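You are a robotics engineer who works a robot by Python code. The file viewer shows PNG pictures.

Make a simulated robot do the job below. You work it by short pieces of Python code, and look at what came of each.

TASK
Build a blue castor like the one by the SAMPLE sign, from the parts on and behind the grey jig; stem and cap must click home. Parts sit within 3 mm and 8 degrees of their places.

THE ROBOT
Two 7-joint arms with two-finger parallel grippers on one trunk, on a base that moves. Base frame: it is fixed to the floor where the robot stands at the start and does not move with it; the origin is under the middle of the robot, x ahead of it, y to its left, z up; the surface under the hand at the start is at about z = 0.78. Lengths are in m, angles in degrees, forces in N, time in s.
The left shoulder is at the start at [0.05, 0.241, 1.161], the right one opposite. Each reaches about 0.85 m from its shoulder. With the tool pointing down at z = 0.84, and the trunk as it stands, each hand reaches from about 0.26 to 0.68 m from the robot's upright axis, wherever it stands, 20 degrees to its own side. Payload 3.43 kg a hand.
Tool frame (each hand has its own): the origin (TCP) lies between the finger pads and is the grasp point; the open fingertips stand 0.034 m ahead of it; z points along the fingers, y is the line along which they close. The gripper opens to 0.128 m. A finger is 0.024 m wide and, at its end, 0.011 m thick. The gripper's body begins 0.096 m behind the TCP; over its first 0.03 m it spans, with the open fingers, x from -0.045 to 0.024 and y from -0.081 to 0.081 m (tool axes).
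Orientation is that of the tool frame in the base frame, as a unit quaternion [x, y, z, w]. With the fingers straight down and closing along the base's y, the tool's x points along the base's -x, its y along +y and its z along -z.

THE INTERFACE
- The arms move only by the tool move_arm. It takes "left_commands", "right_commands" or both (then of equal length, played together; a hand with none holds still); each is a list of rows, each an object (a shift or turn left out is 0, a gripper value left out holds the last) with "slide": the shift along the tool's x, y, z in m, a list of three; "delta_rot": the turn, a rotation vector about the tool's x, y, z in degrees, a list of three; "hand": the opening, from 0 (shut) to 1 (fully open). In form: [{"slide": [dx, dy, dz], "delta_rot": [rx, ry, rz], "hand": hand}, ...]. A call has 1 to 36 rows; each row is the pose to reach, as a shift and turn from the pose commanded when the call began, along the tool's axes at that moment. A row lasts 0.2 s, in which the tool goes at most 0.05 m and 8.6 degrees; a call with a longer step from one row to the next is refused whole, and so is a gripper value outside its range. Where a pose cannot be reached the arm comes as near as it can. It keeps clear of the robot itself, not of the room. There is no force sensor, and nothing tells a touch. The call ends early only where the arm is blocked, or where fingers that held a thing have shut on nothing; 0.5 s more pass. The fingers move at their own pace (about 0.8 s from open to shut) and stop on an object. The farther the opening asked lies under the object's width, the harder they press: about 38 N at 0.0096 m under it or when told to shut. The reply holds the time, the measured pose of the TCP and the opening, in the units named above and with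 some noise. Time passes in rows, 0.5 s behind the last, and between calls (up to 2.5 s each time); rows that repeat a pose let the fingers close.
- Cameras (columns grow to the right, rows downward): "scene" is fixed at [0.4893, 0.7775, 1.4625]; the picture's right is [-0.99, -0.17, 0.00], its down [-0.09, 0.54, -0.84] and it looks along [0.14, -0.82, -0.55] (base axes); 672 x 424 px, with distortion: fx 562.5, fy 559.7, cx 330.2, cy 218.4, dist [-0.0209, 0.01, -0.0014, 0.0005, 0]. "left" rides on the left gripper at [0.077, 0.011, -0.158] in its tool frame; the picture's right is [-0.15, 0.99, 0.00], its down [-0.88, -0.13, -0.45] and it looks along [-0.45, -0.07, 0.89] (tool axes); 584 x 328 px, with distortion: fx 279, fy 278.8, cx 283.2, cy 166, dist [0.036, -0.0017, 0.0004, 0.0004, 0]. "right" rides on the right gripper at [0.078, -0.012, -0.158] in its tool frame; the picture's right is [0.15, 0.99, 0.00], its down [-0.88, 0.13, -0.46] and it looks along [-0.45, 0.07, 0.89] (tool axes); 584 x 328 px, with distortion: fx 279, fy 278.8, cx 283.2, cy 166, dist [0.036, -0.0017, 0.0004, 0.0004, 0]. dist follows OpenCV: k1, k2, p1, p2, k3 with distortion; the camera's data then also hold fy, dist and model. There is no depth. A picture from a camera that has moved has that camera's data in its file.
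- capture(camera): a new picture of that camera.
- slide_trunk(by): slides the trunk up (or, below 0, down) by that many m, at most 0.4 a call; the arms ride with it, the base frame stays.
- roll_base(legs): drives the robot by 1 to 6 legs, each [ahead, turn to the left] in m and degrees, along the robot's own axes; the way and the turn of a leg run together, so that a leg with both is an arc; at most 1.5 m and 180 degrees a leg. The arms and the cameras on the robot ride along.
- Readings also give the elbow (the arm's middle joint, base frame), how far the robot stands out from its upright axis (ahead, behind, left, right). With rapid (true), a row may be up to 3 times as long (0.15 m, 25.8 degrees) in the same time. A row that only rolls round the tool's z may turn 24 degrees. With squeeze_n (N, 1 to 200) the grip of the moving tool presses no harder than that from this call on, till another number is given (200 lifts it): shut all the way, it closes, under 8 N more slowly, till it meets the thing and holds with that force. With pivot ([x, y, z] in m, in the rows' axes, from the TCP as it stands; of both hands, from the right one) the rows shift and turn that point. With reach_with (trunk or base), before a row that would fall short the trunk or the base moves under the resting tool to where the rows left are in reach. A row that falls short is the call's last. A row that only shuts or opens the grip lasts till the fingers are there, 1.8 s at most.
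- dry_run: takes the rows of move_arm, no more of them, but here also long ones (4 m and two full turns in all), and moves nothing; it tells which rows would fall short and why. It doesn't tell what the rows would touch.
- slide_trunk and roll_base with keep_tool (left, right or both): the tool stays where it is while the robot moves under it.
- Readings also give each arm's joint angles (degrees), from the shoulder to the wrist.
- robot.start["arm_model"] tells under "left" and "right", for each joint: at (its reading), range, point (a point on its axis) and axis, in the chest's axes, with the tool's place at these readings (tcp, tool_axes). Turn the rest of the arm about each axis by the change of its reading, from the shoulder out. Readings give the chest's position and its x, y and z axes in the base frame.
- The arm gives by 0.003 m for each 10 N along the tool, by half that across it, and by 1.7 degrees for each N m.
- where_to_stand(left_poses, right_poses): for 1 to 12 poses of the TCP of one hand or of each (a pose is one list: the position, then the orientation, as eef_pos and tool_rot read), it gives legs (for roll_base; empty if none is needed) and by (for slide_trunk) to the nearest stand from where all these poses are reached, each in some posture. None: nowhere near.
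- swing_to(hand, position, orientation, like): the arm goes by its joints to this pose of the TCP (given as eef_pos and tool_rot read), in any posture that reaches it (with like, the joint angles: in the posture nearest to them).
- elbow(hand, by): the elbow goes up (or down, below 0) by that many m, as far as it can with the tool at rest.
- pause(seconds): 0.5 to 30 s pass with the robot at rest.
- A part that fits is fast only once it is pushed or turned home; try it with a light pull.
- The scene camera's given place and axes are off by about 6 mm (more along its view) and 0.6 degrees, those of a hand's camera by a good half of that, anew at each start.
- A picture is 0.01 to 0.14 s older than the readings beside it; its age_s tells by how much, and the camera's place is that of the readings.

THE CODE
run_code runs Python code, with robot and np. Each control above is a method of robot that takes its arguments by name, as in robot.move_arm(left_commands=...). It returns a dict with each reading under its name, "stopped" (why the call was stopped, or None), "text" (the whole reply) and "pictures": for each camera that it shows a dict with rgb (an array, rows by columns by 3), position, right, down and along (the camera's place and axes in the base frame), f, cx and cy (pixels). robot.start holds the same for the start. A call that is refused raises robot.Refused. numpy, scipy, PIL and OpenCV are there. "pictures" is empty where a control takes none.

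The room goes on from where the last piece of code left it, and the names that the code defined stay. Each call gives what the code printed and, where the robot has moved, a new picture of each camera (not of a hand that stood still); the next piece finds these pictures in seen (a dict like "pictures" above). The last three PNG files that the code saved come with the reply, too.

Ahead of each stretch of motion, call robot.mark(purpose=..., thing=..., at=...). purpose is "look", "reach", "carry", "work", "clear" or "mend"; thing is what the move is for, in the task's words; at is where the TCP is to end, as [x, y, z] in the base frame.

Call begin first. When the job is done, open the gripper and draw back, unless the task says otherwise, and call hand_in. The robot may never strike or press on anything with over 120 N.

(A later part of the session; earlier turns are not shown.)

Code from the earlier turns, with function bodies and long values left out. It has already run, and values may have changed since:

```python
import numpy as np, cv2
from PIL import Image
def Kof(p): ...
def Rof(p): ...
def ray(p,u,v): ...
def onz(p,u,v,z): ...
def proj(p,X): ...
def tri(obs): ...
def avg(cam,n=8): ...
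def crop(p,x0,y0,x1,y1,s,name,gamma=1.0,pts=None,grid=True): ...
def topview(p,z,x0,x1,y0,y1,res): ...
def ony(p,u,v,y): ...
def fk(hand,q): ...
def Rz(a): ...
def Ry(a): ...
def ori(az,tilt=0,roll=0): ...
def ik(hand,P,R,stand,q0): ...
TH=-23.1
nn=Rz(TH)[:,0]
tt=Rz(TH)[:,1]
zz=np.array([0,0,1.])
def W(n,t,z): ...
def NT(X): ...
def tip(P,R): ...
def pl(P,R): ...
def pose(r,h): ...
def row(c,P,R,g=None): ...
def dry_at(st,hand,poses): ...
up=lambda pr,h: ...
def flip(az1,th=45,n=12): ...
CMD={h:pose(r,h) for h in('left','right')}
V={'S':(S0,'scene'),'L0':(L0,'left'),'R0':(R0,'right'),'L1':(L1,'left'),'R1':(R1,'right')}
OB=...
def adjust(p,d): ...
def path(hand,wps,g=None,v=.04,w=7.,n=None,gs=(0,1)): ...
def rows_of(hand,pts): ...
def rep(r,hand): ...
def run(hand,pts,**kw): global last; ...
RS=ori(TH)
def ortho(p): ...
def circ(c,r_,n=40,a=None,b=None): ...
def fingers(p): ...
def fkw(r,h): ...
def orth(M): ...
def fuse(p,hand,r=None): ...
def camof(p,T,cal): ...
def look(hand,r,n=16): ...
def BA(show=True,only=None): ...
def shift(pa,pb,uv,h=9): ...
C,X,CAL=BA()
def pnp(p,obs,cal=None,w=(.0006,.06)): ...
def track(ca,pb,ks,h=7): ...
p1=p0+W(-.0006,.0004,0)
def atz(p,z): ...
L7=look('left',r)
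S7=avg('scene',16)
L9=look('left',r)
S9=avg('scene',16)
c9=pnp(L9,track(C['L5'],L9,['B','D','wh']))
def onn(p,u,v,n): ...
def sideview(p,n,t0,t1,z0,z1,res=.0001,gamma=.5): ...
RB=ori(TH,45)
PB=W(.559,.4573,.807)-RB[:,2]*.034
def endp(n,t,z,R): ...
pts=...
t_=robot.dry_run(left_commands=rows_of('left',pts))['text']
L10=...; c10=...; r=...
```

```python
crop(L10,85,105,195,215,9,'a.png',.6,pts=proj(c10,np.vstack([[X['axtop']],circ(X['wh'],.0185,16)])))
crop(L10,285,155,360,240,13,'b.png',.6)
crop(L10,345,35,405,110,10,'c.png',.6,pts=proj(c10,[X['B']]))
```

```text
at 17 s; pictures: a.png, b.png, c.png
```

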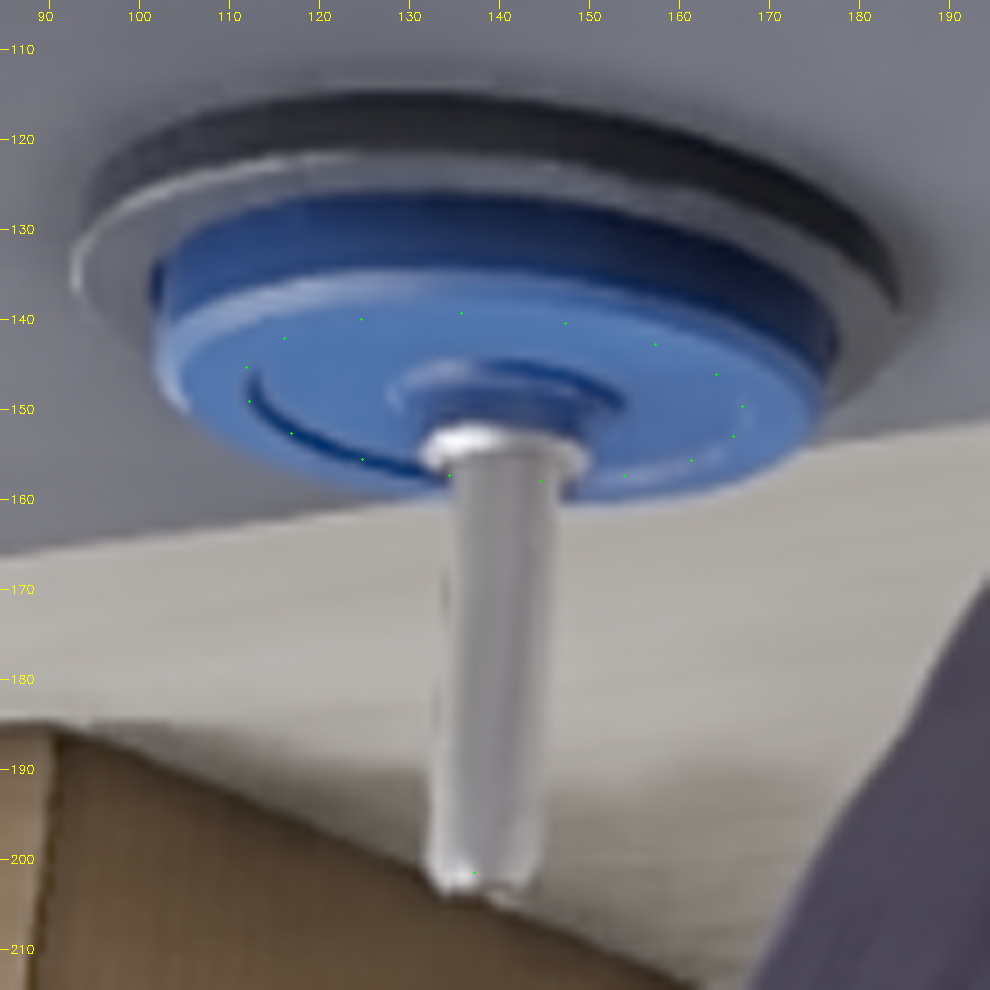

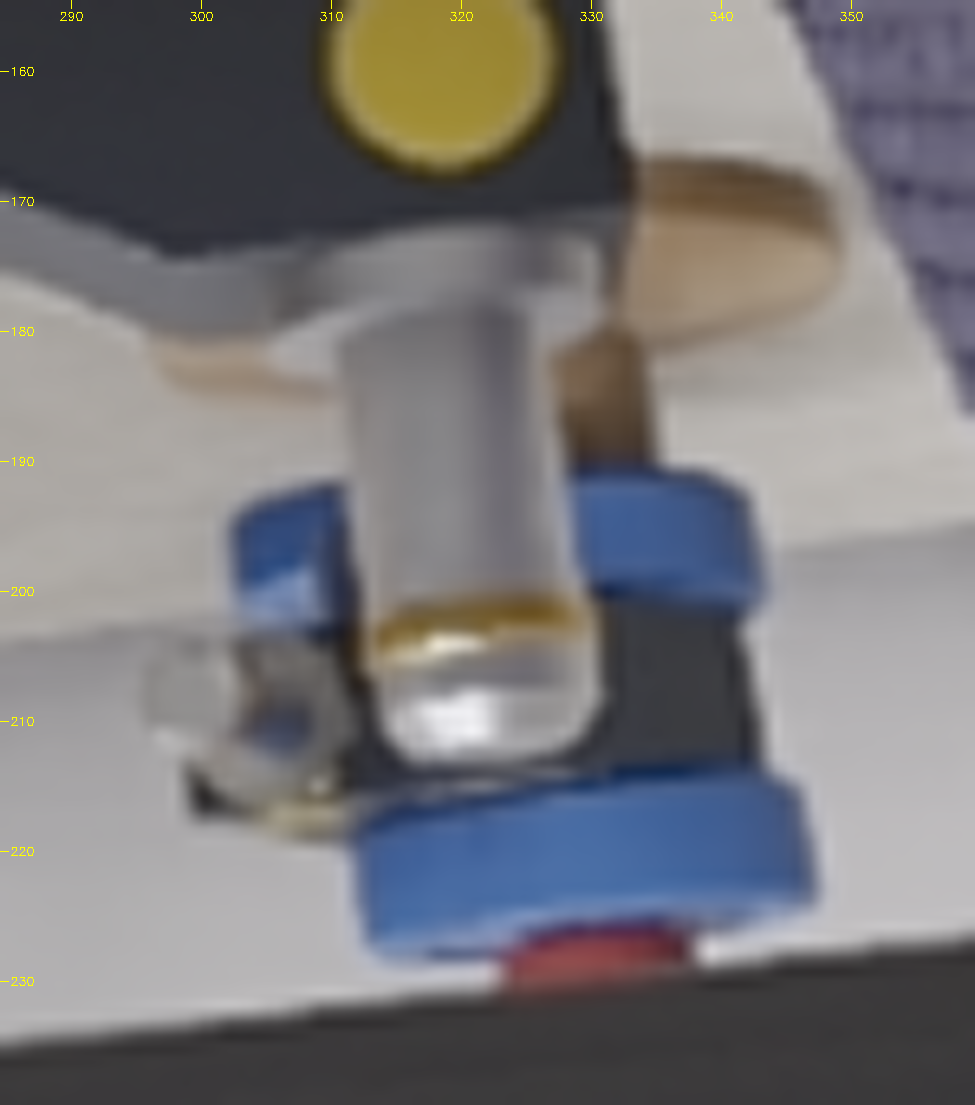

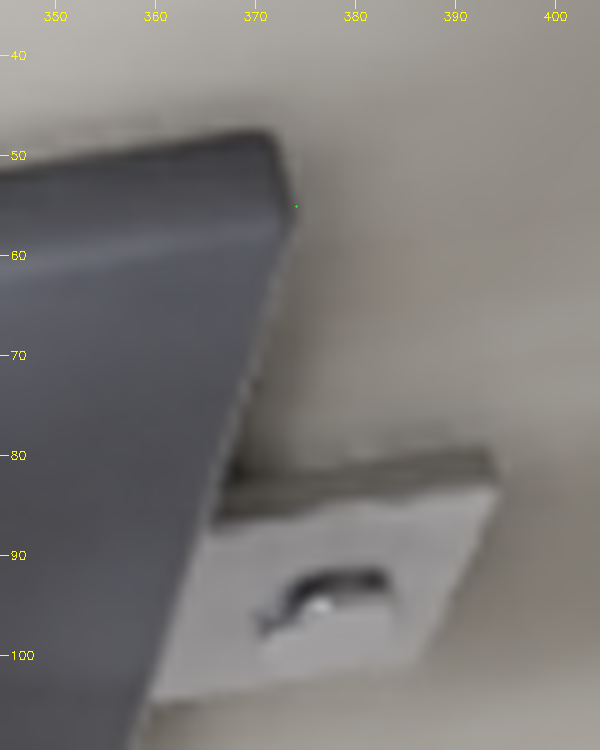

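```python
V['L10']=(L10,'left');OB['L10']=dict(B=(374,56.5),axtop=(138,203.2,.6),wh=(140,149.3,.6))
C,X,CAL=BA(only=['B','axtop','wh'])
c10=C['L10']
BF=dict(ah=(282.4,129.2),dot=(318.5,159.2),b5=(251,137.3),b4=(263.5,161.2),b3=(298,174.4),b2=(333,170.3),lo=(324.5,117))
BP={k:onn(c10,*v,.5462) for k,v in BF.items()}
for k in BP: print(k,NT(BP[k]))
print('hole dia',np.linalg.norm(onn(c10,276,130,.5462)-onn(c10,288.8,128.4,.5462)))
print('rail',NT(onn(c10,327,112.5,.5395)),NT(onn(c10,249,122.5,.5395)))
for nm,uv in dict(washer=(140.7,155.8),axl=(134,180),axr=(145.6,181),stemtop=(322,212.5)).items(): print(nm,NT(onn(c10,*uv,.555)))
T=c10['tool'];print('tip centre',NT(T[0]+T[1][:,2]*.034))
dt=(BP['b5']@tt+BP['lo']@tt)/2-(T[0]+T[1][:,2]*.03)@tt
dv=W(.5592,0,.8068)-(T[0]+T[1][:,2]*.034);dv=dv-tt*(dv@tt)+tt*dt;print(NT(dv))
if np.linalg.norm(dv)<.004:
    tgt=CMD['left'][0]+dv
    robot.mark(purpose='reach',thing='castor body',at=tgt.tolist())
    r=run('left',[(tgt,RB,.5),(tgt,RB,.3)])
    L11=look('left',r)
    crop(L11,205,80,375,230,7,'a.png',.6)
```

```text
scene [-2.7343  1.6106 -2.5273] [ 0.1893 -0.255   0.1652]
left [-3.0277  0.1027 -2.9976] [-0.2195 -0.1369 -0.0521]
right [2.2974 4.4059 8.6563] [-0.0909  0.1533 -0.0273]
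fing [-1.1633  0.9254 -0.124 ] [-0.3  0.5  0.1  0.4  0.4 -0.3  0.  -0.7  0.  -0.2  0.1  0.1  0.3  0.1
  0.1  1.  -0.1 -0.5 -0.8 -0.3]
S [-0.  0. -0.  0.  0.  0.] 
L0 [ 0.2  0.4 -0.   0.3 -0.1  0.3] [0.1914 0.2364 1.1038]
R0 [-0.4 -0.2 -0.1 -0.2  0.3 -0.1] [0.4409 0.0074 1.1191]
L1 [ 0.1 -0.2  0.1 -0.2 -0.1  0.2] [0.3485 0.2392 1.1045]
R1 [ 0.4  0.8  0.2  0.3 -0.2 -0.1] [ 0.5541 -0.0305  1.1192]
L2 [-0.1 -1.1 -0.1 -0.1  0.1 -0.4] [0.552  0.2244 0.892 ]
L3 [ 1.7 -0.5  0.8 -0.  -0.1 -0.3] [0.555  0.2273 0.8403]
L4 [-0.6 -0.2  0.  -0.1  0.   0. ] [0.5554 0.2282 0.8416]
L5 [-1.1  0.8 -0.7  0.2  0.2  0. ] [0.5545 0.4754 0.9083]
L10 [ 0.   0.1 -0.3  0.1 -0.1  0. ] [0.5355 0.4556 0.8321]
B [0.5056 0.5117 0.787 ] {'S': (-0.7, 0.1), 'R1': (-0.2, 0.0), 'L5': (-0.3, -0.2), 'L10': (0.0, -0.0)}
axtop [0.5548 0.3424 0.8415] {'S': (0.1, 0.4), 'L1': (-0.1, 0.0), 'R1': (0.4, 0.3), 'L2': (0.2, 0.1), 'L3': (0.2, -0.0), 'L4': (0.2, -0.1), 'L5': (-0.0, -0.3), 'L10': (-0.6, -0.8)}
wh [0.5545 0.3428 0.8011] {'S': (0.3, -0.1), 'L1': (0.0, -0.1), 'R1': (-0.1, 0.3), 'L2': (-0.5, 0.1), 'L3': (-0.2, 0.4), 'L4': (-0.3, 0.2), 'L5': (0.1, -0.5), 'L10': (0.6, 0.7)}
ah [0.5462 0.4525 0.8044]
dot [0.5462 0.4745 0.8303]
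b5 [0.5462 0.4296 0.8072]
b4 [0.5462 0.437  0.8264]
b3 [0.5462 0.4594 0.839 ]
b2 [0.5462 0.4828 0.8393]
lo [0.5462 0.4831 0.7997]
hole dia 0.009163242025748164
rail [0.5395 0.4845 0.8   ] [0.5395 0.4303 0.7989]
washer [0.555  0.3428 0.8057]
axl [0.555  0.3387 0.8242]
axr [0.555  0.3476 0.8262]
stemtop [0.555  0.4719 0.8648]
tip centre [0.5595 0.4557 0.808 ]
[-0.0003  0.0007 -0.0012]
t 17.5 stop None NT [0.5349 0.4572 0.8321] err mm [ 1.2654 -0.7736  1.2395] rot [0.25 0.19 0.12] w 0.0534 q [65.9, 76.2, -96.0, 118.3, -152.7, 35.4, -118.2] chest [0.1248, -0.0111, 1.161]
at 18 s; pictures: scene, left, a.png
```

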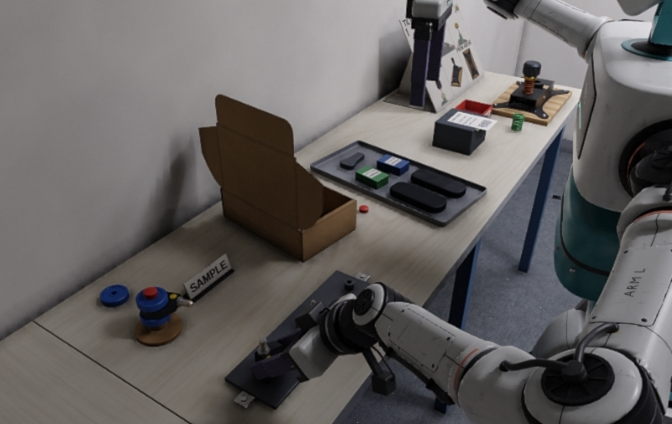

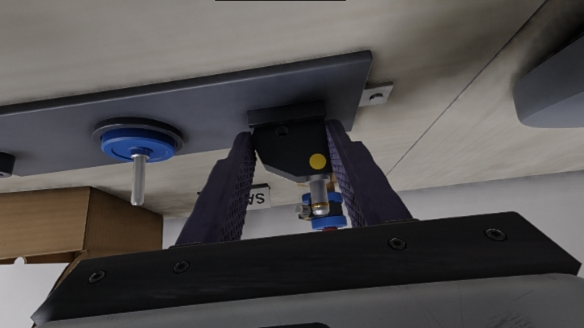

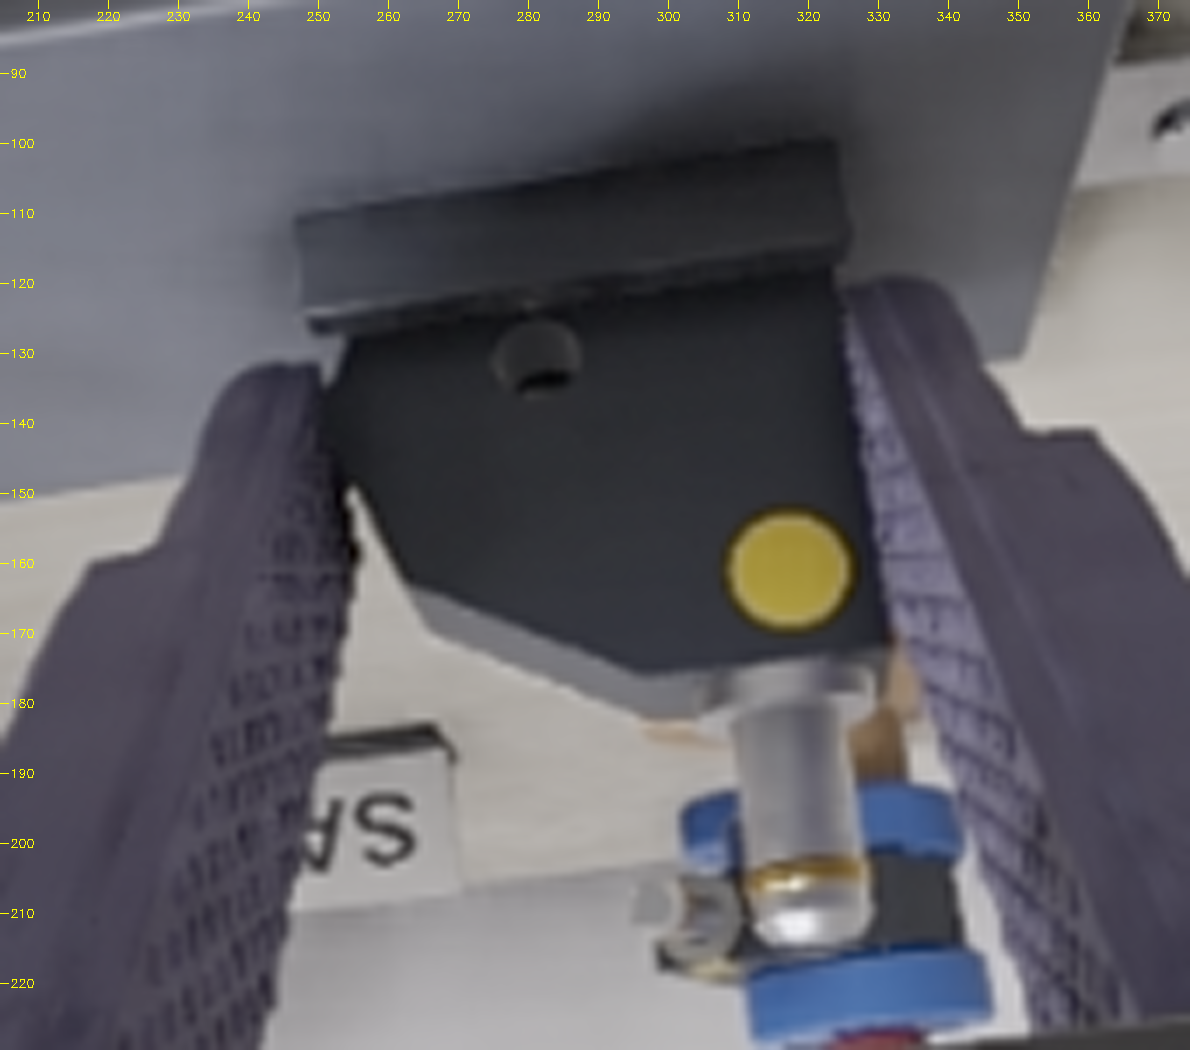

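```python
ob={k:shift(L10,L11,OB['L10'][k]) for k in OB['L10']};X['ah_']=BP['ah'];X['dot_']=BP['dot']
ob={k:tuple(proj(c10,X[k])[0]+np.array(v)-OB['L10'][k][:2]) for k,v in ob.items()}
c11=pnp(L11,ob);T=c11['tool']
ah11=shift(L10,L11,BF['ah'],7);dot11=shift(L10,L11,BF['dot'],11);print(ah11,dot11)
AH=onn(c11,*ah11,.5462);print(NT(AH),NT(onn(c11,*dot11,.5462)))
hT=T[1].T@(AH-T[0]);hB=T[1].T@(AH+nn*.0178-T[0]);ax=T[1].T@nn;print(hT,hB,ax)
a=tri([(C['S'],190.3,302.7),(c10,299,208)]);b=tri([(C['S'],178,301.5),(c10,306.5,210.5)]);print(a,b,np.degrees(np.arctan2(*(a[0]-b[0])[1::-1])))
def bodyat(P_,R_): return (P_-R_@hB,R_)
def flip_path(az1):
    p0=CMD['left'][0];h0=p0+RB@hB;h1=X['axtop']+zz*.014
    wps=[(p0+zz*.03,RB)]
    for s in np.linspace(0,1,9)[1:]:
        h=h0+(h1-h0)*s;h[2]=np.interp(s,[0,.125,.3,.6,1],[h0[2]+.03,.858,.888,.895,.872])
        wps.append(bodyat(h,ori(TH+(az1-TH)*s,45,-180*s)))
    wps.append(bodyat(h1,wps[-1][1]))
    return path('left',wps,v=.015,w=8.)
for az in(3,-10,-23):
    pts=flip_path(az);print(az,len(pts),robot.dry_run(left_commands=rows_of('left',pts+[(pts[-1][0]-zz*.05,pts[-1][1],None)]))['text'])
    q=np.array(r['left_joint angles'])
    for i,(P_,R_,_) in enumerate(pts):
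        q,e,el,wr=ik('left',P_,R_,[.125,-.011,-10,1.16],q)
        if i%6==0 or i==len(pts)-1: print('    ',np.round(q),round(e,1),'elbow',el.round(2),'wrist',wr.round(2))
```

```text
pnp [0.5351 0.4568 0.8312] cmd-act [-1.4609  1.2415 -0.3047] res [-0.2  0.   0.1  0.2  0.  -0.2]
(np.float64(281.3764188284446), np.float64(130.52435708311415)) (np.float64(317.32957171070706), np.float64(161.06753416105676))
[0.5462 0.4529 0.8043] [0.5462 0.4747 0.8305]
[ 0.0111 -0.004   0.0269] [-0.0015 -0.004   0.0395] [-0.7084 -0.0015  0.7058]
(array([0.8471, 0.1285, 0.8328]), [array([-0.3,  0.7]), array([-0.65,  0.71])]) (array([0.8679, 0.1299, 0.8342]), [array([-0.19,  0.44]), array([-0.39,  0.42])]) -176.0678560589443
3 31 every row is in reach
     [  67.   77.  -96.  119. -151.   36. -119.] 0.0 elbow [ 0.13  0.54 -0.04] wrist [ 0.34  0.35 -0.16]
     [  69.   77.  -89.  127. -146.   49.  -90.] 0.0 elbow [ 0.13  0.54 -0.03] wrist [ 0.33  0.32 -0.1 ]
     [  66.   71.  -82.  133. -148.   65.  -40.] 0.0 elbow [ 0.16  0.53 -0.05] wrist [ 0.32  0.27 -0.08]
     [  60.   61.  -74.  135. -152.   81.    8.] 0.0 elbow [ 0.2   0.5  -0.08] wrist [ 0.31  0.22 -0.07]
     [  50.   49.  -67.  134. -159.   95.   52.] 0.0 elbow [ 0.22  0.46 -0.13] wrist [ 0.31  0.18 -0.09]
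     [  51.   43.  -73.  130. -164.   99.   86.] 0.0 elbow [ 0.24  0.44 -0.15] wrist [ 0.31  0.15 -0.11]
-10 29 every row is in reach
     [  67.   77.  -96.  119. -151.   36. -119.] 0.0 elbow [ 0.13  0.54 -0.04] wrist [ 0.34  0.35 -0.16]
     [  69.   78.  -89.  127. -144.   47.  -90.] 0.0 elbow [ 0.13  0.54 -0.03] wrist [ 0.33  0.33 -0.1 ]
     [  66.   73.  -82.  133. -145.   60.  -39.] 0.0 elbow [ 0.15  0.53 -0.04] wrist [ 0.32  0.28 -0.08]
     [  60.   66.  -75.  135. -149.   72.   11.] 0.0 elbow [ 0.18  0.52 -0.07] wrist [ 0.31  0.24 -0.08]
     [  50.   55.  -67.  135. -156.   83.   58.] 0.0 elbow [ 0.2   0.49 -0.12] wrist [ 0.3   0.2  -0.09]
     [  44.   52.  -66.  134. -162.   84.   73.] 0.0 elbow [ 0.2   0.47 -0.14] wrist [ 0.3   0.19 -0.11]
-23 28 every row is in reach
     [  67.   77.  -96.  119. -151.   36. -119.] 0.0 elbow [ 0.13  0.54 -0.04] wrist [ 0.34  0.35 -0.16]
     [  70.   79.  -89.  127. -142.   45.  -93.] 0.0 elbow [ 0.13  0.54 -0.03] wrist [ 0.33  0.33 -0.1 ]
     [  67.   76.  -83.  132. -141.   53.  -43.] 0.0 elbow [ 0.14  0.54 -0.03] wrist [ 0.32  0.3  -0.08]
     [  61.   71.  -76.  134. -145.   60.    7.] 0.0 elbow [ 0.16  0.53 -0.05] wrist [ 0.31  0.27 -0.08]
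     [  52.   64.  -69.  135. -150.   67.   55.] 0.0 elbow [ 0.18  0.51 -0.09] wrist [ 0.3   0.24 -0.09]
     [  48.   63.  -69.  134. -154.   66.   63.] 0.0 elbow [ 0.17  0.51 -0.1 ] wrist [ 0.3   0.24 -0.11]
at 18 s; pictures: scene
```

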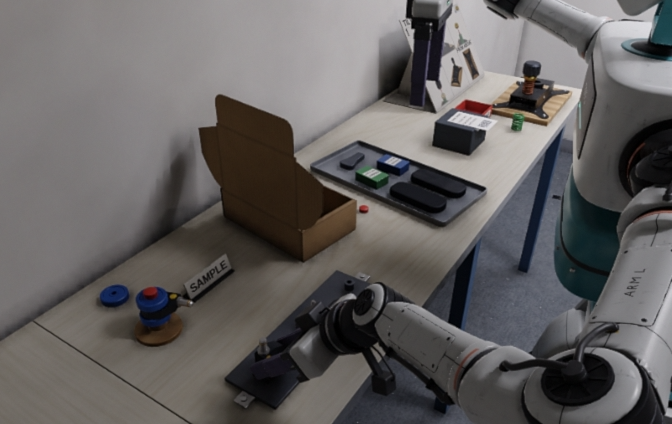

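```python
pts=flip_path(2.)
robot.mark(purpose='carry',thing='castor body with stem',at=(pts[-1][0]-zz*.05).tolist())
r=run('left',pts)
L12=look('left',r);S12=avg('scene',16)
c12=camof(L12,L12['T'],CAL['left']);T=L12['T'];print('hole bottom',NT(T[0]+T[1]@hB),'axis',NT(T[1]@ax))
print(shift(L11,L12,dot11,11))
crop(L12,205,70,375,220,7,'a.png',.6,pts=proj(c12,np.vstack([circ(X['axtop'],.004,12)])))
crop(S12,275,255,365,345,11,'c.png',.5)
```

```text
t 24.0 stop None NT [0.5345 0.3262 0.8847] err mm [ 2.2252 -1.1275  0.2163] rot [ 0.25 -0.09 -0.06] w 0.0534 q [54.0, 44.6, -76.5, 130.6, -162.8, 97.0, 87.8] chest [0.1248, -0.011, 1.161]
hole bottom [0.558  0.3408 0.8562] axis [-0.0009  0.0044 -1.    ]
(np.float64(317.0526565565611), np.float64(160.856428916369))
at 24 s; pictures: scene, left, a.png, c.png
```

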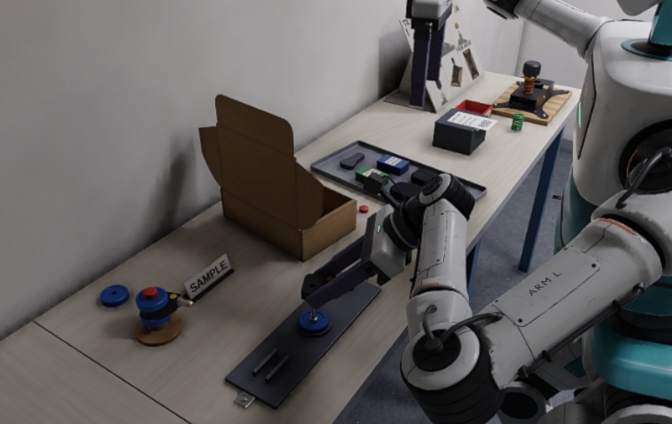

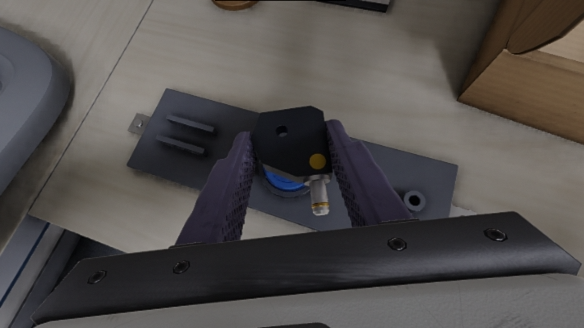

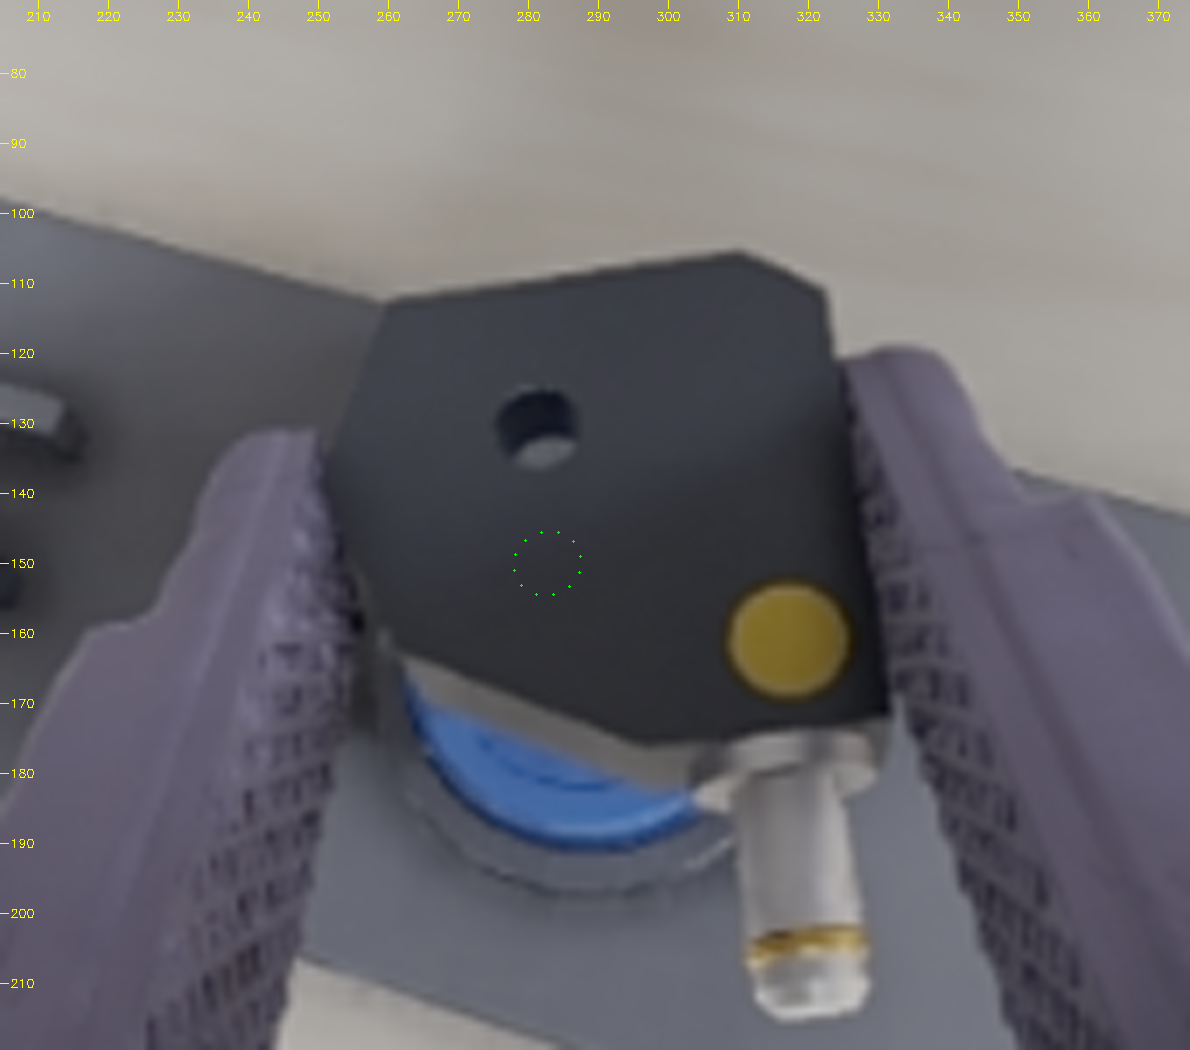

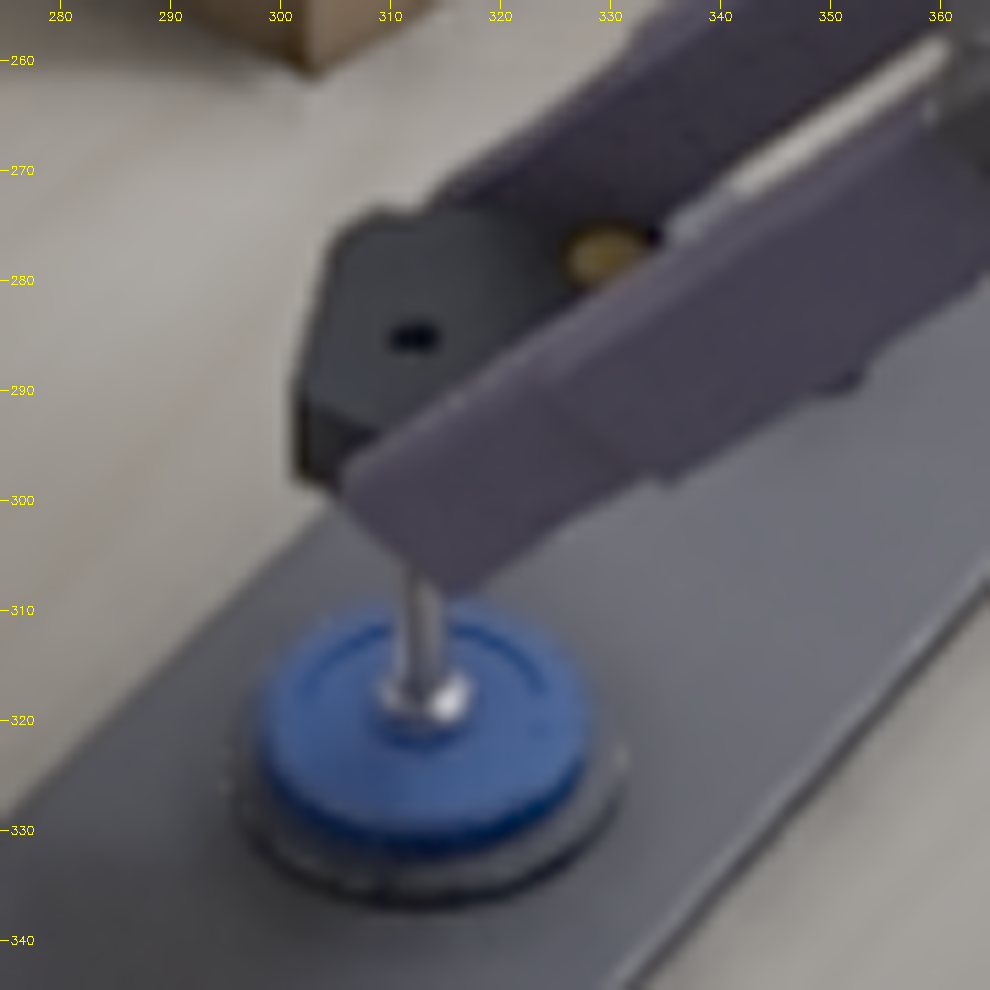

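```python
def tiles(p,c,ks,name,h=14,s=12,gamma=.6):
    ims=[]
    for k in ks:
        uv=proj(c,X[k] if isinstance(k,str) else k)[0];x,y=int(uv[0]),int(uv[1]);x=min(max(x,h),p['rgb'].shape[1]-h);y=min(max(y,h),p['rgb'].shape[0]-h)
        crop(p,x-h,y-h,x+h,y+h,s,'/tmp/t.jpg',gamma,pts=[uv]);ims.append(np.array(Image.open('/tmp/t.jpg')));print(k,uv.round(2))
    Image.fromarray(np.hstack(ims)).save(name)
X['holder']=onz(C['L5'],46,147.3,.803)
tiles(L12,c12,['A','B','D','holder'],'a.png')
crop(L12,255,115,320,205,12,'b.png',.6,pts=proj(c12,np.vstack([circ(X['wh'],.0185,40),circ(X['wh'],.024,40)])))
```

```text
A [163.9   89.03]
B [124.54 166.3 ]
D [455.96 166.73]
holder [412.32 201.75]
at 24 s; pictures: a.png, b.png
```

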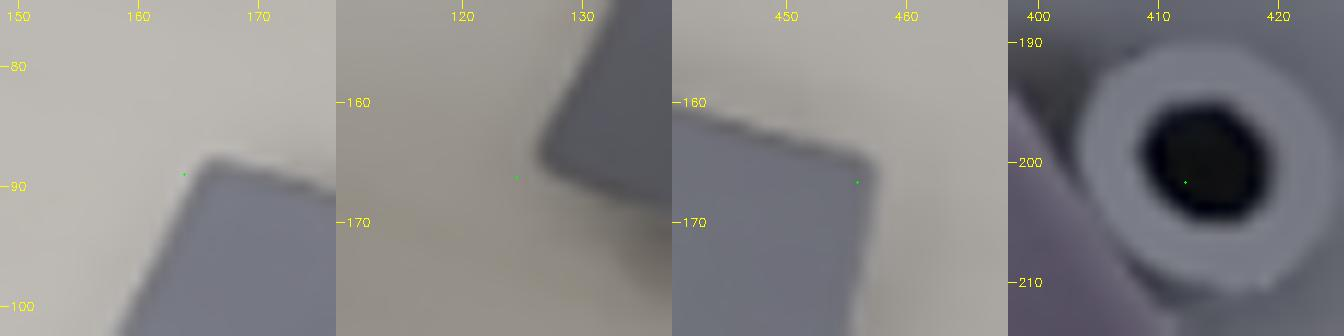

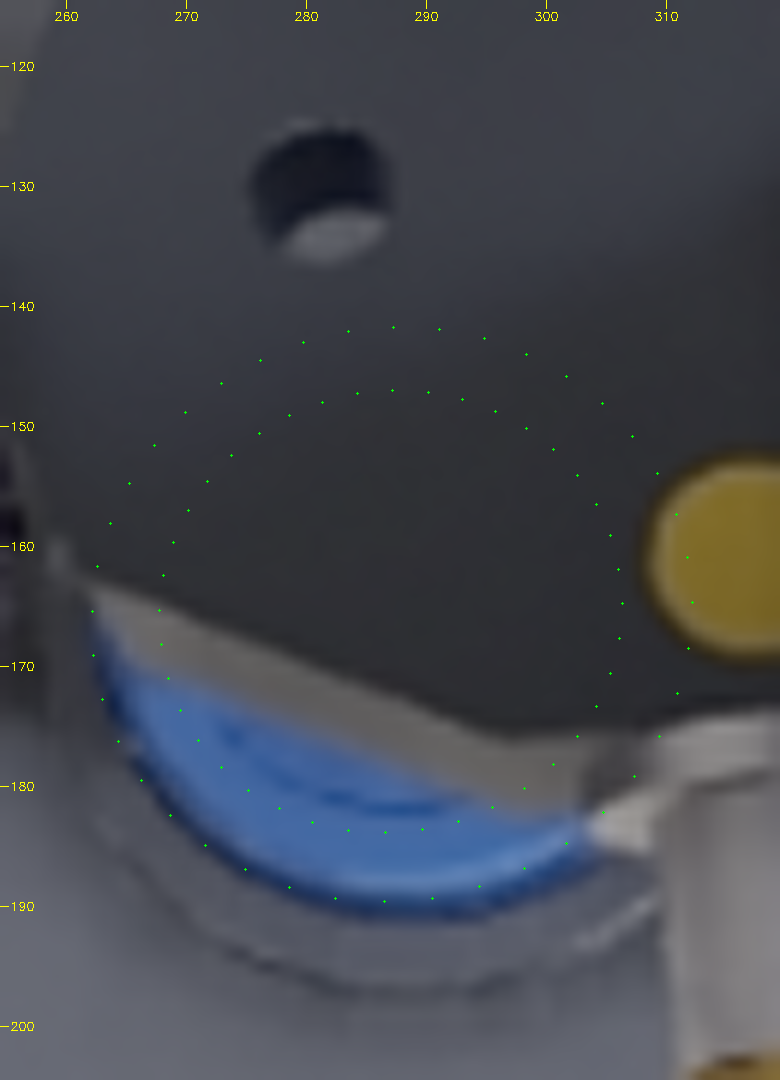

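```python
V['L12']=(L12,'left');OB['L12']=dict(A=(165.3,87.3),B=(125.7,165),D=(458,164.8),holder=(414.1,200.2,.3),h12=(281.2,130.5,.3),d12=(317.05,160.86,.3))
OB['L5']['holder']=(46,147.3,.3);OB['S']['h12']=(312.1,285.3,.3);OB['S']['d12']=(329.8,277.9)
C,X,CAL=BA(only=['A','B','D','holder','axtop','wh','h12','d12','hole','dot'])
c12=C['L12'];T=c12['tool'];print('top',NT(T[0]+T[1]@hT),'bottom',NT(T[0]+T[1]@hB),'axis',NT(T[1]@ax))
print('pred px',proj(c12,[T[0]+T[1]@hT,T[0]+T[1]@hB]),proj(C['S'],[T[0]+T[1]@hT,atz(X['axtop'],.874)]))
crop(L12,255,115,320,205,12,'b.png',.6,pts=proj(c12,np.vstack([circ(X['wh'],.0185,40),circ(X['wh'],.024,40),circ(T[0]+T[1]@hT,.0043,16),circ(T[0]+T[1]@hB,.0043,16)])))
```

```text
scene [-3.0944  1.5863 -2.5165] [ 0.2089 -0.252   0.2133]
left [-2.9466  0.2233 -2.6174] [-0.2715 -0.1811 -0.0179]
right [2.5019 4.4707 8.7835] [-0.1153  0.0907 -0.0034]
fing [-1.3191  0.6852 -0.965 ] [-0.3  0.3  0.2  0.1  0.8 -0.8  0.4 -1.3  0.5 -0.5  0.  -0.3  0.3  0.3
  0.1  0.9 -0.1 -0.5 -0.7 -0.5]
S [ 0.  0.  0. -0. -0. -0.] 
L0 [ 0.2  0.5 -0.1  0.3 -0.1  0.3] [0.1914 0.2364 1.1037]
R0 [-0.4 -0.4 -0.1 -0.3  0.3 -0.1] [0.4409 0.0074 1.1191]
L1 [-0.  -0.1  0.1 -0.2 -0.1  0.2] [0.3485 0.2392 1.1045]
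R1 [ 0.4  0.8  0.3  0.4 -0.3 -0.1] [ 0.5542 -0.0306  1.1192]
L2 [ 0.1 -1.2  0.  -0.   0.1 -0.5] [0.5521 0.2244 0.8921]
L3 [ 1.9 -0.7  1.  -0.  -0.1 -0.3] [0.5552 0.2273 0.8404]
L4 [-0.3 -0.5  0.2 -0.1  0.  -0. ] [0.5555 0.2282 0.8416]
L5 [-0.6  0.4 -0.4  0.1  0.1  0.1] [0.5548 0.4753 0.9085]
L10 [ 0.1 -0.2 -0.5  0.  -0.1  0.1] [0.5356 0.4555 0.832 ]
L12 [-1.1  1.3 -0.4  0.4  0.1  0. ] [0.5347 0.326  0.8849]
A [0.6047 0.512  0.7868] {'S': (-0.0, -0.1), 'R1': (-0.5, 0.4), 'L5': (0.1, -0.5), 'L12': (-0.2, 0.2)}
B [0.5064 0.5116 0.7868] {'S': (-0.7, 0.1), 'R1': (-0.1, 0.0), 'L5': (-0.2, -0.3), 'L10': (-0.1, -0.1), 'L12': (-0.1, -0.1)}
D [0.6044 0.1935 0.7868] {'S': (-0.0, 0.1), 'R0': (-0.6, 0.3), 'L1': (0.2, 0.4), 'L5': (-0.1, -0.1), 'L12': (-0.1, 0.2)}
axtop [0.5555 0.3421 0.8415] {'S': (0.1, 0.4), 'L1': (-0.1, 0.0), 'R1': (0.4, 0.3), 'L2': (0.2, 0.1), 'L3': (0.2, -0.0), 'L4': (0.2, -0.1), 'L5': (-0.0, -0.3), 'L10': (-0.5, -0.8)}
wh [0.5552 0.3425 0.8011] {'S': (0.3, -0.1), 'L1': (0.0, -0.1), 'R1': (-0.1, 0.3), 'L2': (-0.5, 0.1), 'L3': (-0.1, 0.4), 'L4': (-0.3, 0.2), 'L5': (0.0, -0.5), 'L10': (0.7, 0.8)}
hole [0.5554 0.4735 0.8403] {'S': (0.1, 0.1), 'L1': (0.1, -0.0), 'R1': (-0.1, 0.3), 'L5': (-0.0, -0.0)}
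dot [0.5465 0.4756 0.8307] {'S': (0.1, 0.1), 'L1': (0.0, 0.1), 'L5': (0.0, 0.1)}
h12 [0.5568 0.341  0.874 ] {'S': (-0.1, -0.1), 'L12': (-0.0, 0.1)}
d12 [0.5424 0.3103 0.8746] {'S': (0.0, 0.0), 'L12': (-0.0, -0.0)}
holder [0.5554 0.2274 0.8028] {'L5': (0.0, 0.0), 'L12': (-0.0, 0.0)}
top [0.5573 0.341  0.8738] bottom [0.5573 0.3411 0.856 ] axis [-0.0011  0.0047 -1.    ]
pred px [[281.4515 130.0321]
 [284.0265 139.7443]] [[311.7098 285.2238]
 [312.279  285.9093]]
at 24 s; pictures: b.png
```

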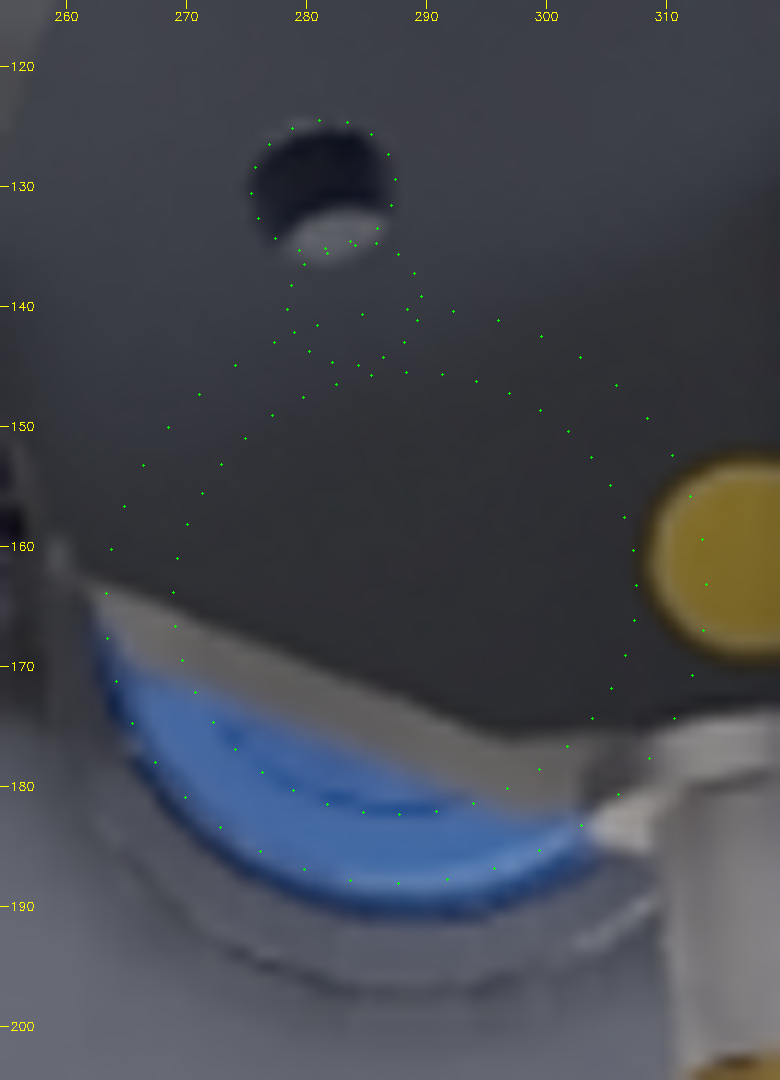

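```python
p0,RP=CMD['left'];p1=p0+W(-.0014,.0011,-.006)
robot.mark(purpose='carry',thing='castor body with stem',at=(p1-zz*.044).tolist())
r=run('left',[(p1-zz*d,RP,None) for d in(0,.005,.009,.0135)])
L13=look('left',r);S13=avg('scene',16)
c13=pnp(L13,track(c12,L13,['A','B','D','holder']));T=c13['tool'];print('bottom',NT(T[0]+T[1]@hB),'axis',NT(T[1]@ax),shift(L12,L13,(317.05,160.86),11))
crop(L13,245,100,345,220,9,'a.png',.6,pts=proj(c13,np.vstack([circ(X['axtop'],.004,12)])))
crop(S13,275,255,365,345,11,'c.png',.5)
```

```text
t 25.1 stop None NT [0.5324 0.3284 0.8655] err mm [ 1.6068 -0.0443  0.5163] rot [ 0.3  -0.06  0.09] w 0.0534 q [56.5, 45.5, -83.1, 129.2, -164.1, 93.7, 91.9] chest [0.1248, -0.0111, 1.1612]
pnp [0.5334 0.3279 0.8653] cmd-act [-2.5754  0.5981 -0.2969] res [ 0.   0.   0.2 -0.4 -0.   0.1 -0.1  0.1]
bottom [0.5561 0.343  0.8365] axis [ 0.0002  0.0047 -1.    ] (np.float64(317.0583171648122), np.float64(160.87040682725006))
at 25 s; pictures: scene, left, a.png, c.png
```

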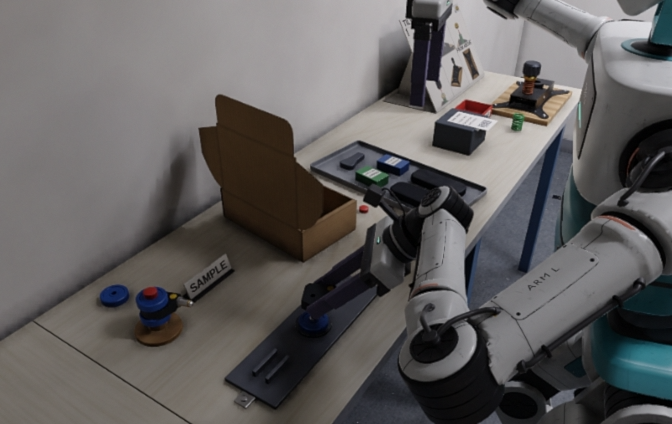

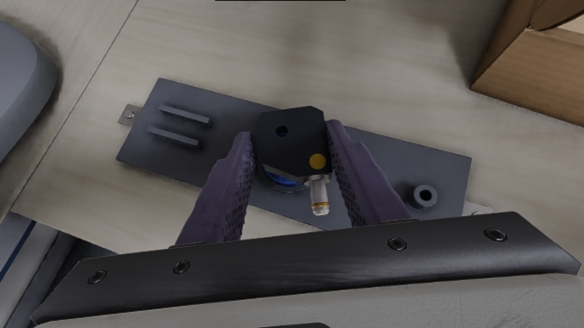

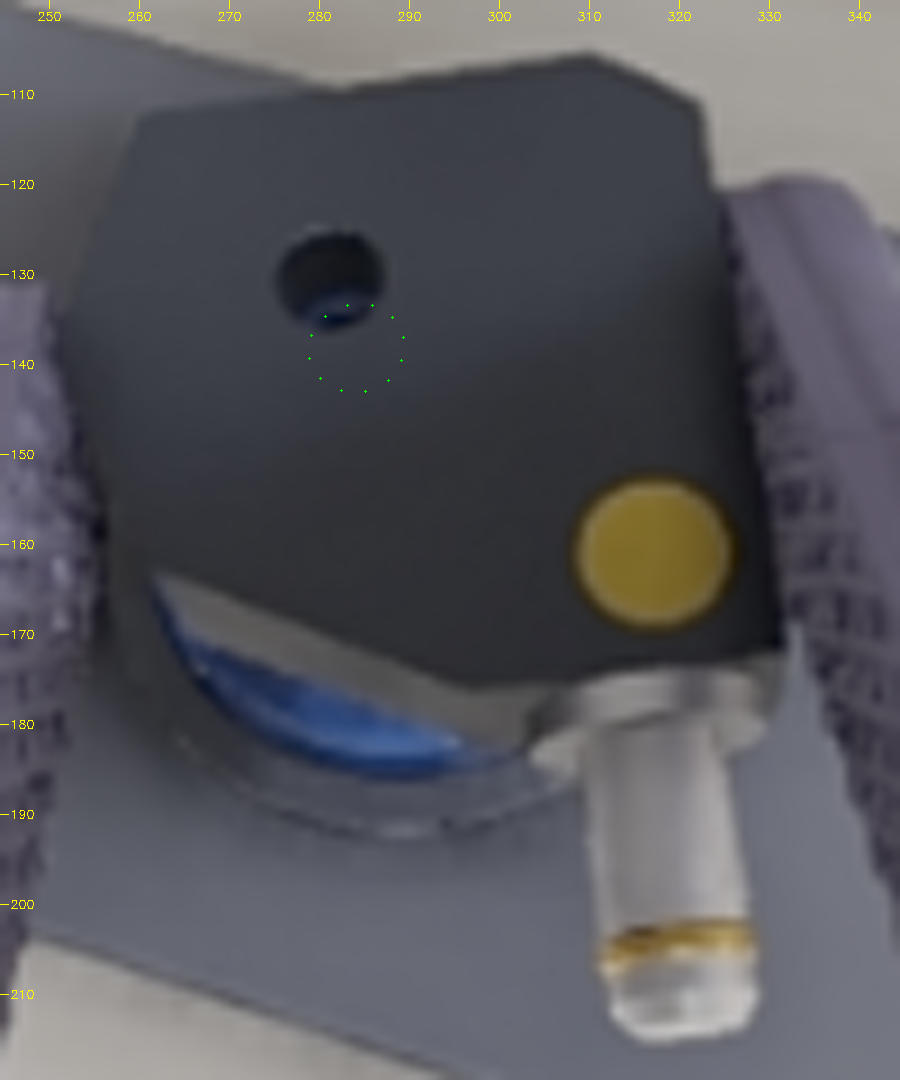

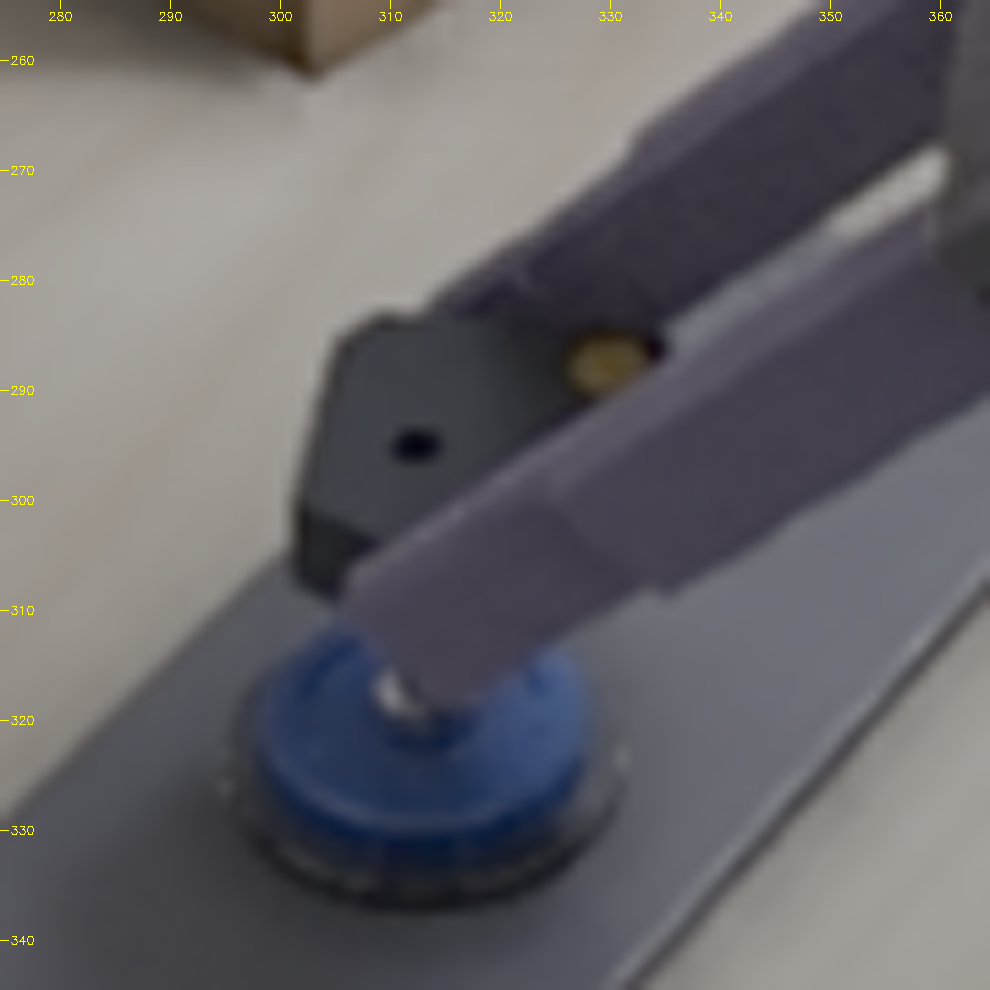

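```python
p0,RP=CMD['left'];p1=p0+W(-.0003,-.0006,0)
r=run('left',[(p1-zz*d,RP,None) for d in(.003,.007,.012)])
L14=look('left',r)
c14=pnp(L14,track(c12,L14,['A','B','D','holder']));T=c14['tool'];hb=T[0]+T[1]@hB;sh=shift(L12,L14,(317.05,160.86),11);print('bottom',NT(hb),'axis',NT(T[1]@ax),sh)
crop(L14,245,100,345,220,9,'a.png',.6,pts=proj(c14,np.vstack([circ(X['axtop'],.004,12)])))
if abs(T[0][2]-CMD['left'][0][2])<.0015 and np.hypot(sh[0]-317.05,sh[1]-160.86)<.7:
    p2=CMD['left'][0].copy();dz=hb[2]-.8030
    r=run('left',[(p2-zz*dz*s,RP,None) for s in(.28,.56,.8,.93,1)])
    L15=look('left',r);S15=avg('scene',16)
    c15=pnp(L15,track(c12,L15,['A','B','D','holder']));T=c15['tool'];print('bottom',NT(T[0]+T[1]@hB),'axis',NT(T[1]@ax),shift(L12,L15,(317.05,160.86),11))
    crop(L15,245,100,345,220,9,'b.png',.6,pts=proj(c15,np.vstack([circ(X['axtop'],.004,12)])))
    crop(S15,275,265,365,355,11,'c.png',.5)
```

```text
t 26.2 stop None NT [0.5314 0.3281 0.8536] err mm [0.8558 0.2161 0.6163] rot [ 0.3  -0.06  0.09] w 0.0534 q [60.4, 45.5, -89.7, 128.1, -164.1, 91.6, 96.2] chest [0.1248, -0.011, 1.1615]
pnp [0.5325 0.327  0.8535] cmd-act [-1.926   0.856  -0.5354] res [-0.1 -0.1  0.2 -0.2  0.1  0.  -0.2  0. ]
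bottom [0.5551 0.3422 0.8247] axis [-0.0011  0.0054 -1.    ] (np.float64(317.05924452340895), np.float64(160.86863725445085))
t 27.5 stop None NT [0.5321 0.3267 0.8341] err mm [ 1.5363 -1.1244  2.7913] rot [ 0.39 -0.14 -0.02] w 0.0534 q [67.7, 44.1, -101.2, 126.0, -163.9, 88.4, 103.7] chest [0.1246, -0.0111, 1.1608]
pnp [0.5329 0.3265 0.8345] cmd-act [-2.3325  1.4185 -3.1977] res [-0.1 -0.3  0.1  0.1  0.  -0.1 -0.2  0. ]
bottom [0.5555 0.3417 0.8058] axis [ 0.001  0.009 -1.   ] (np.float64(317.0422085618942), np.float64(160.87911482332663))
at 28 s; pictures: scene, left, a.png, b.png, c.png
```

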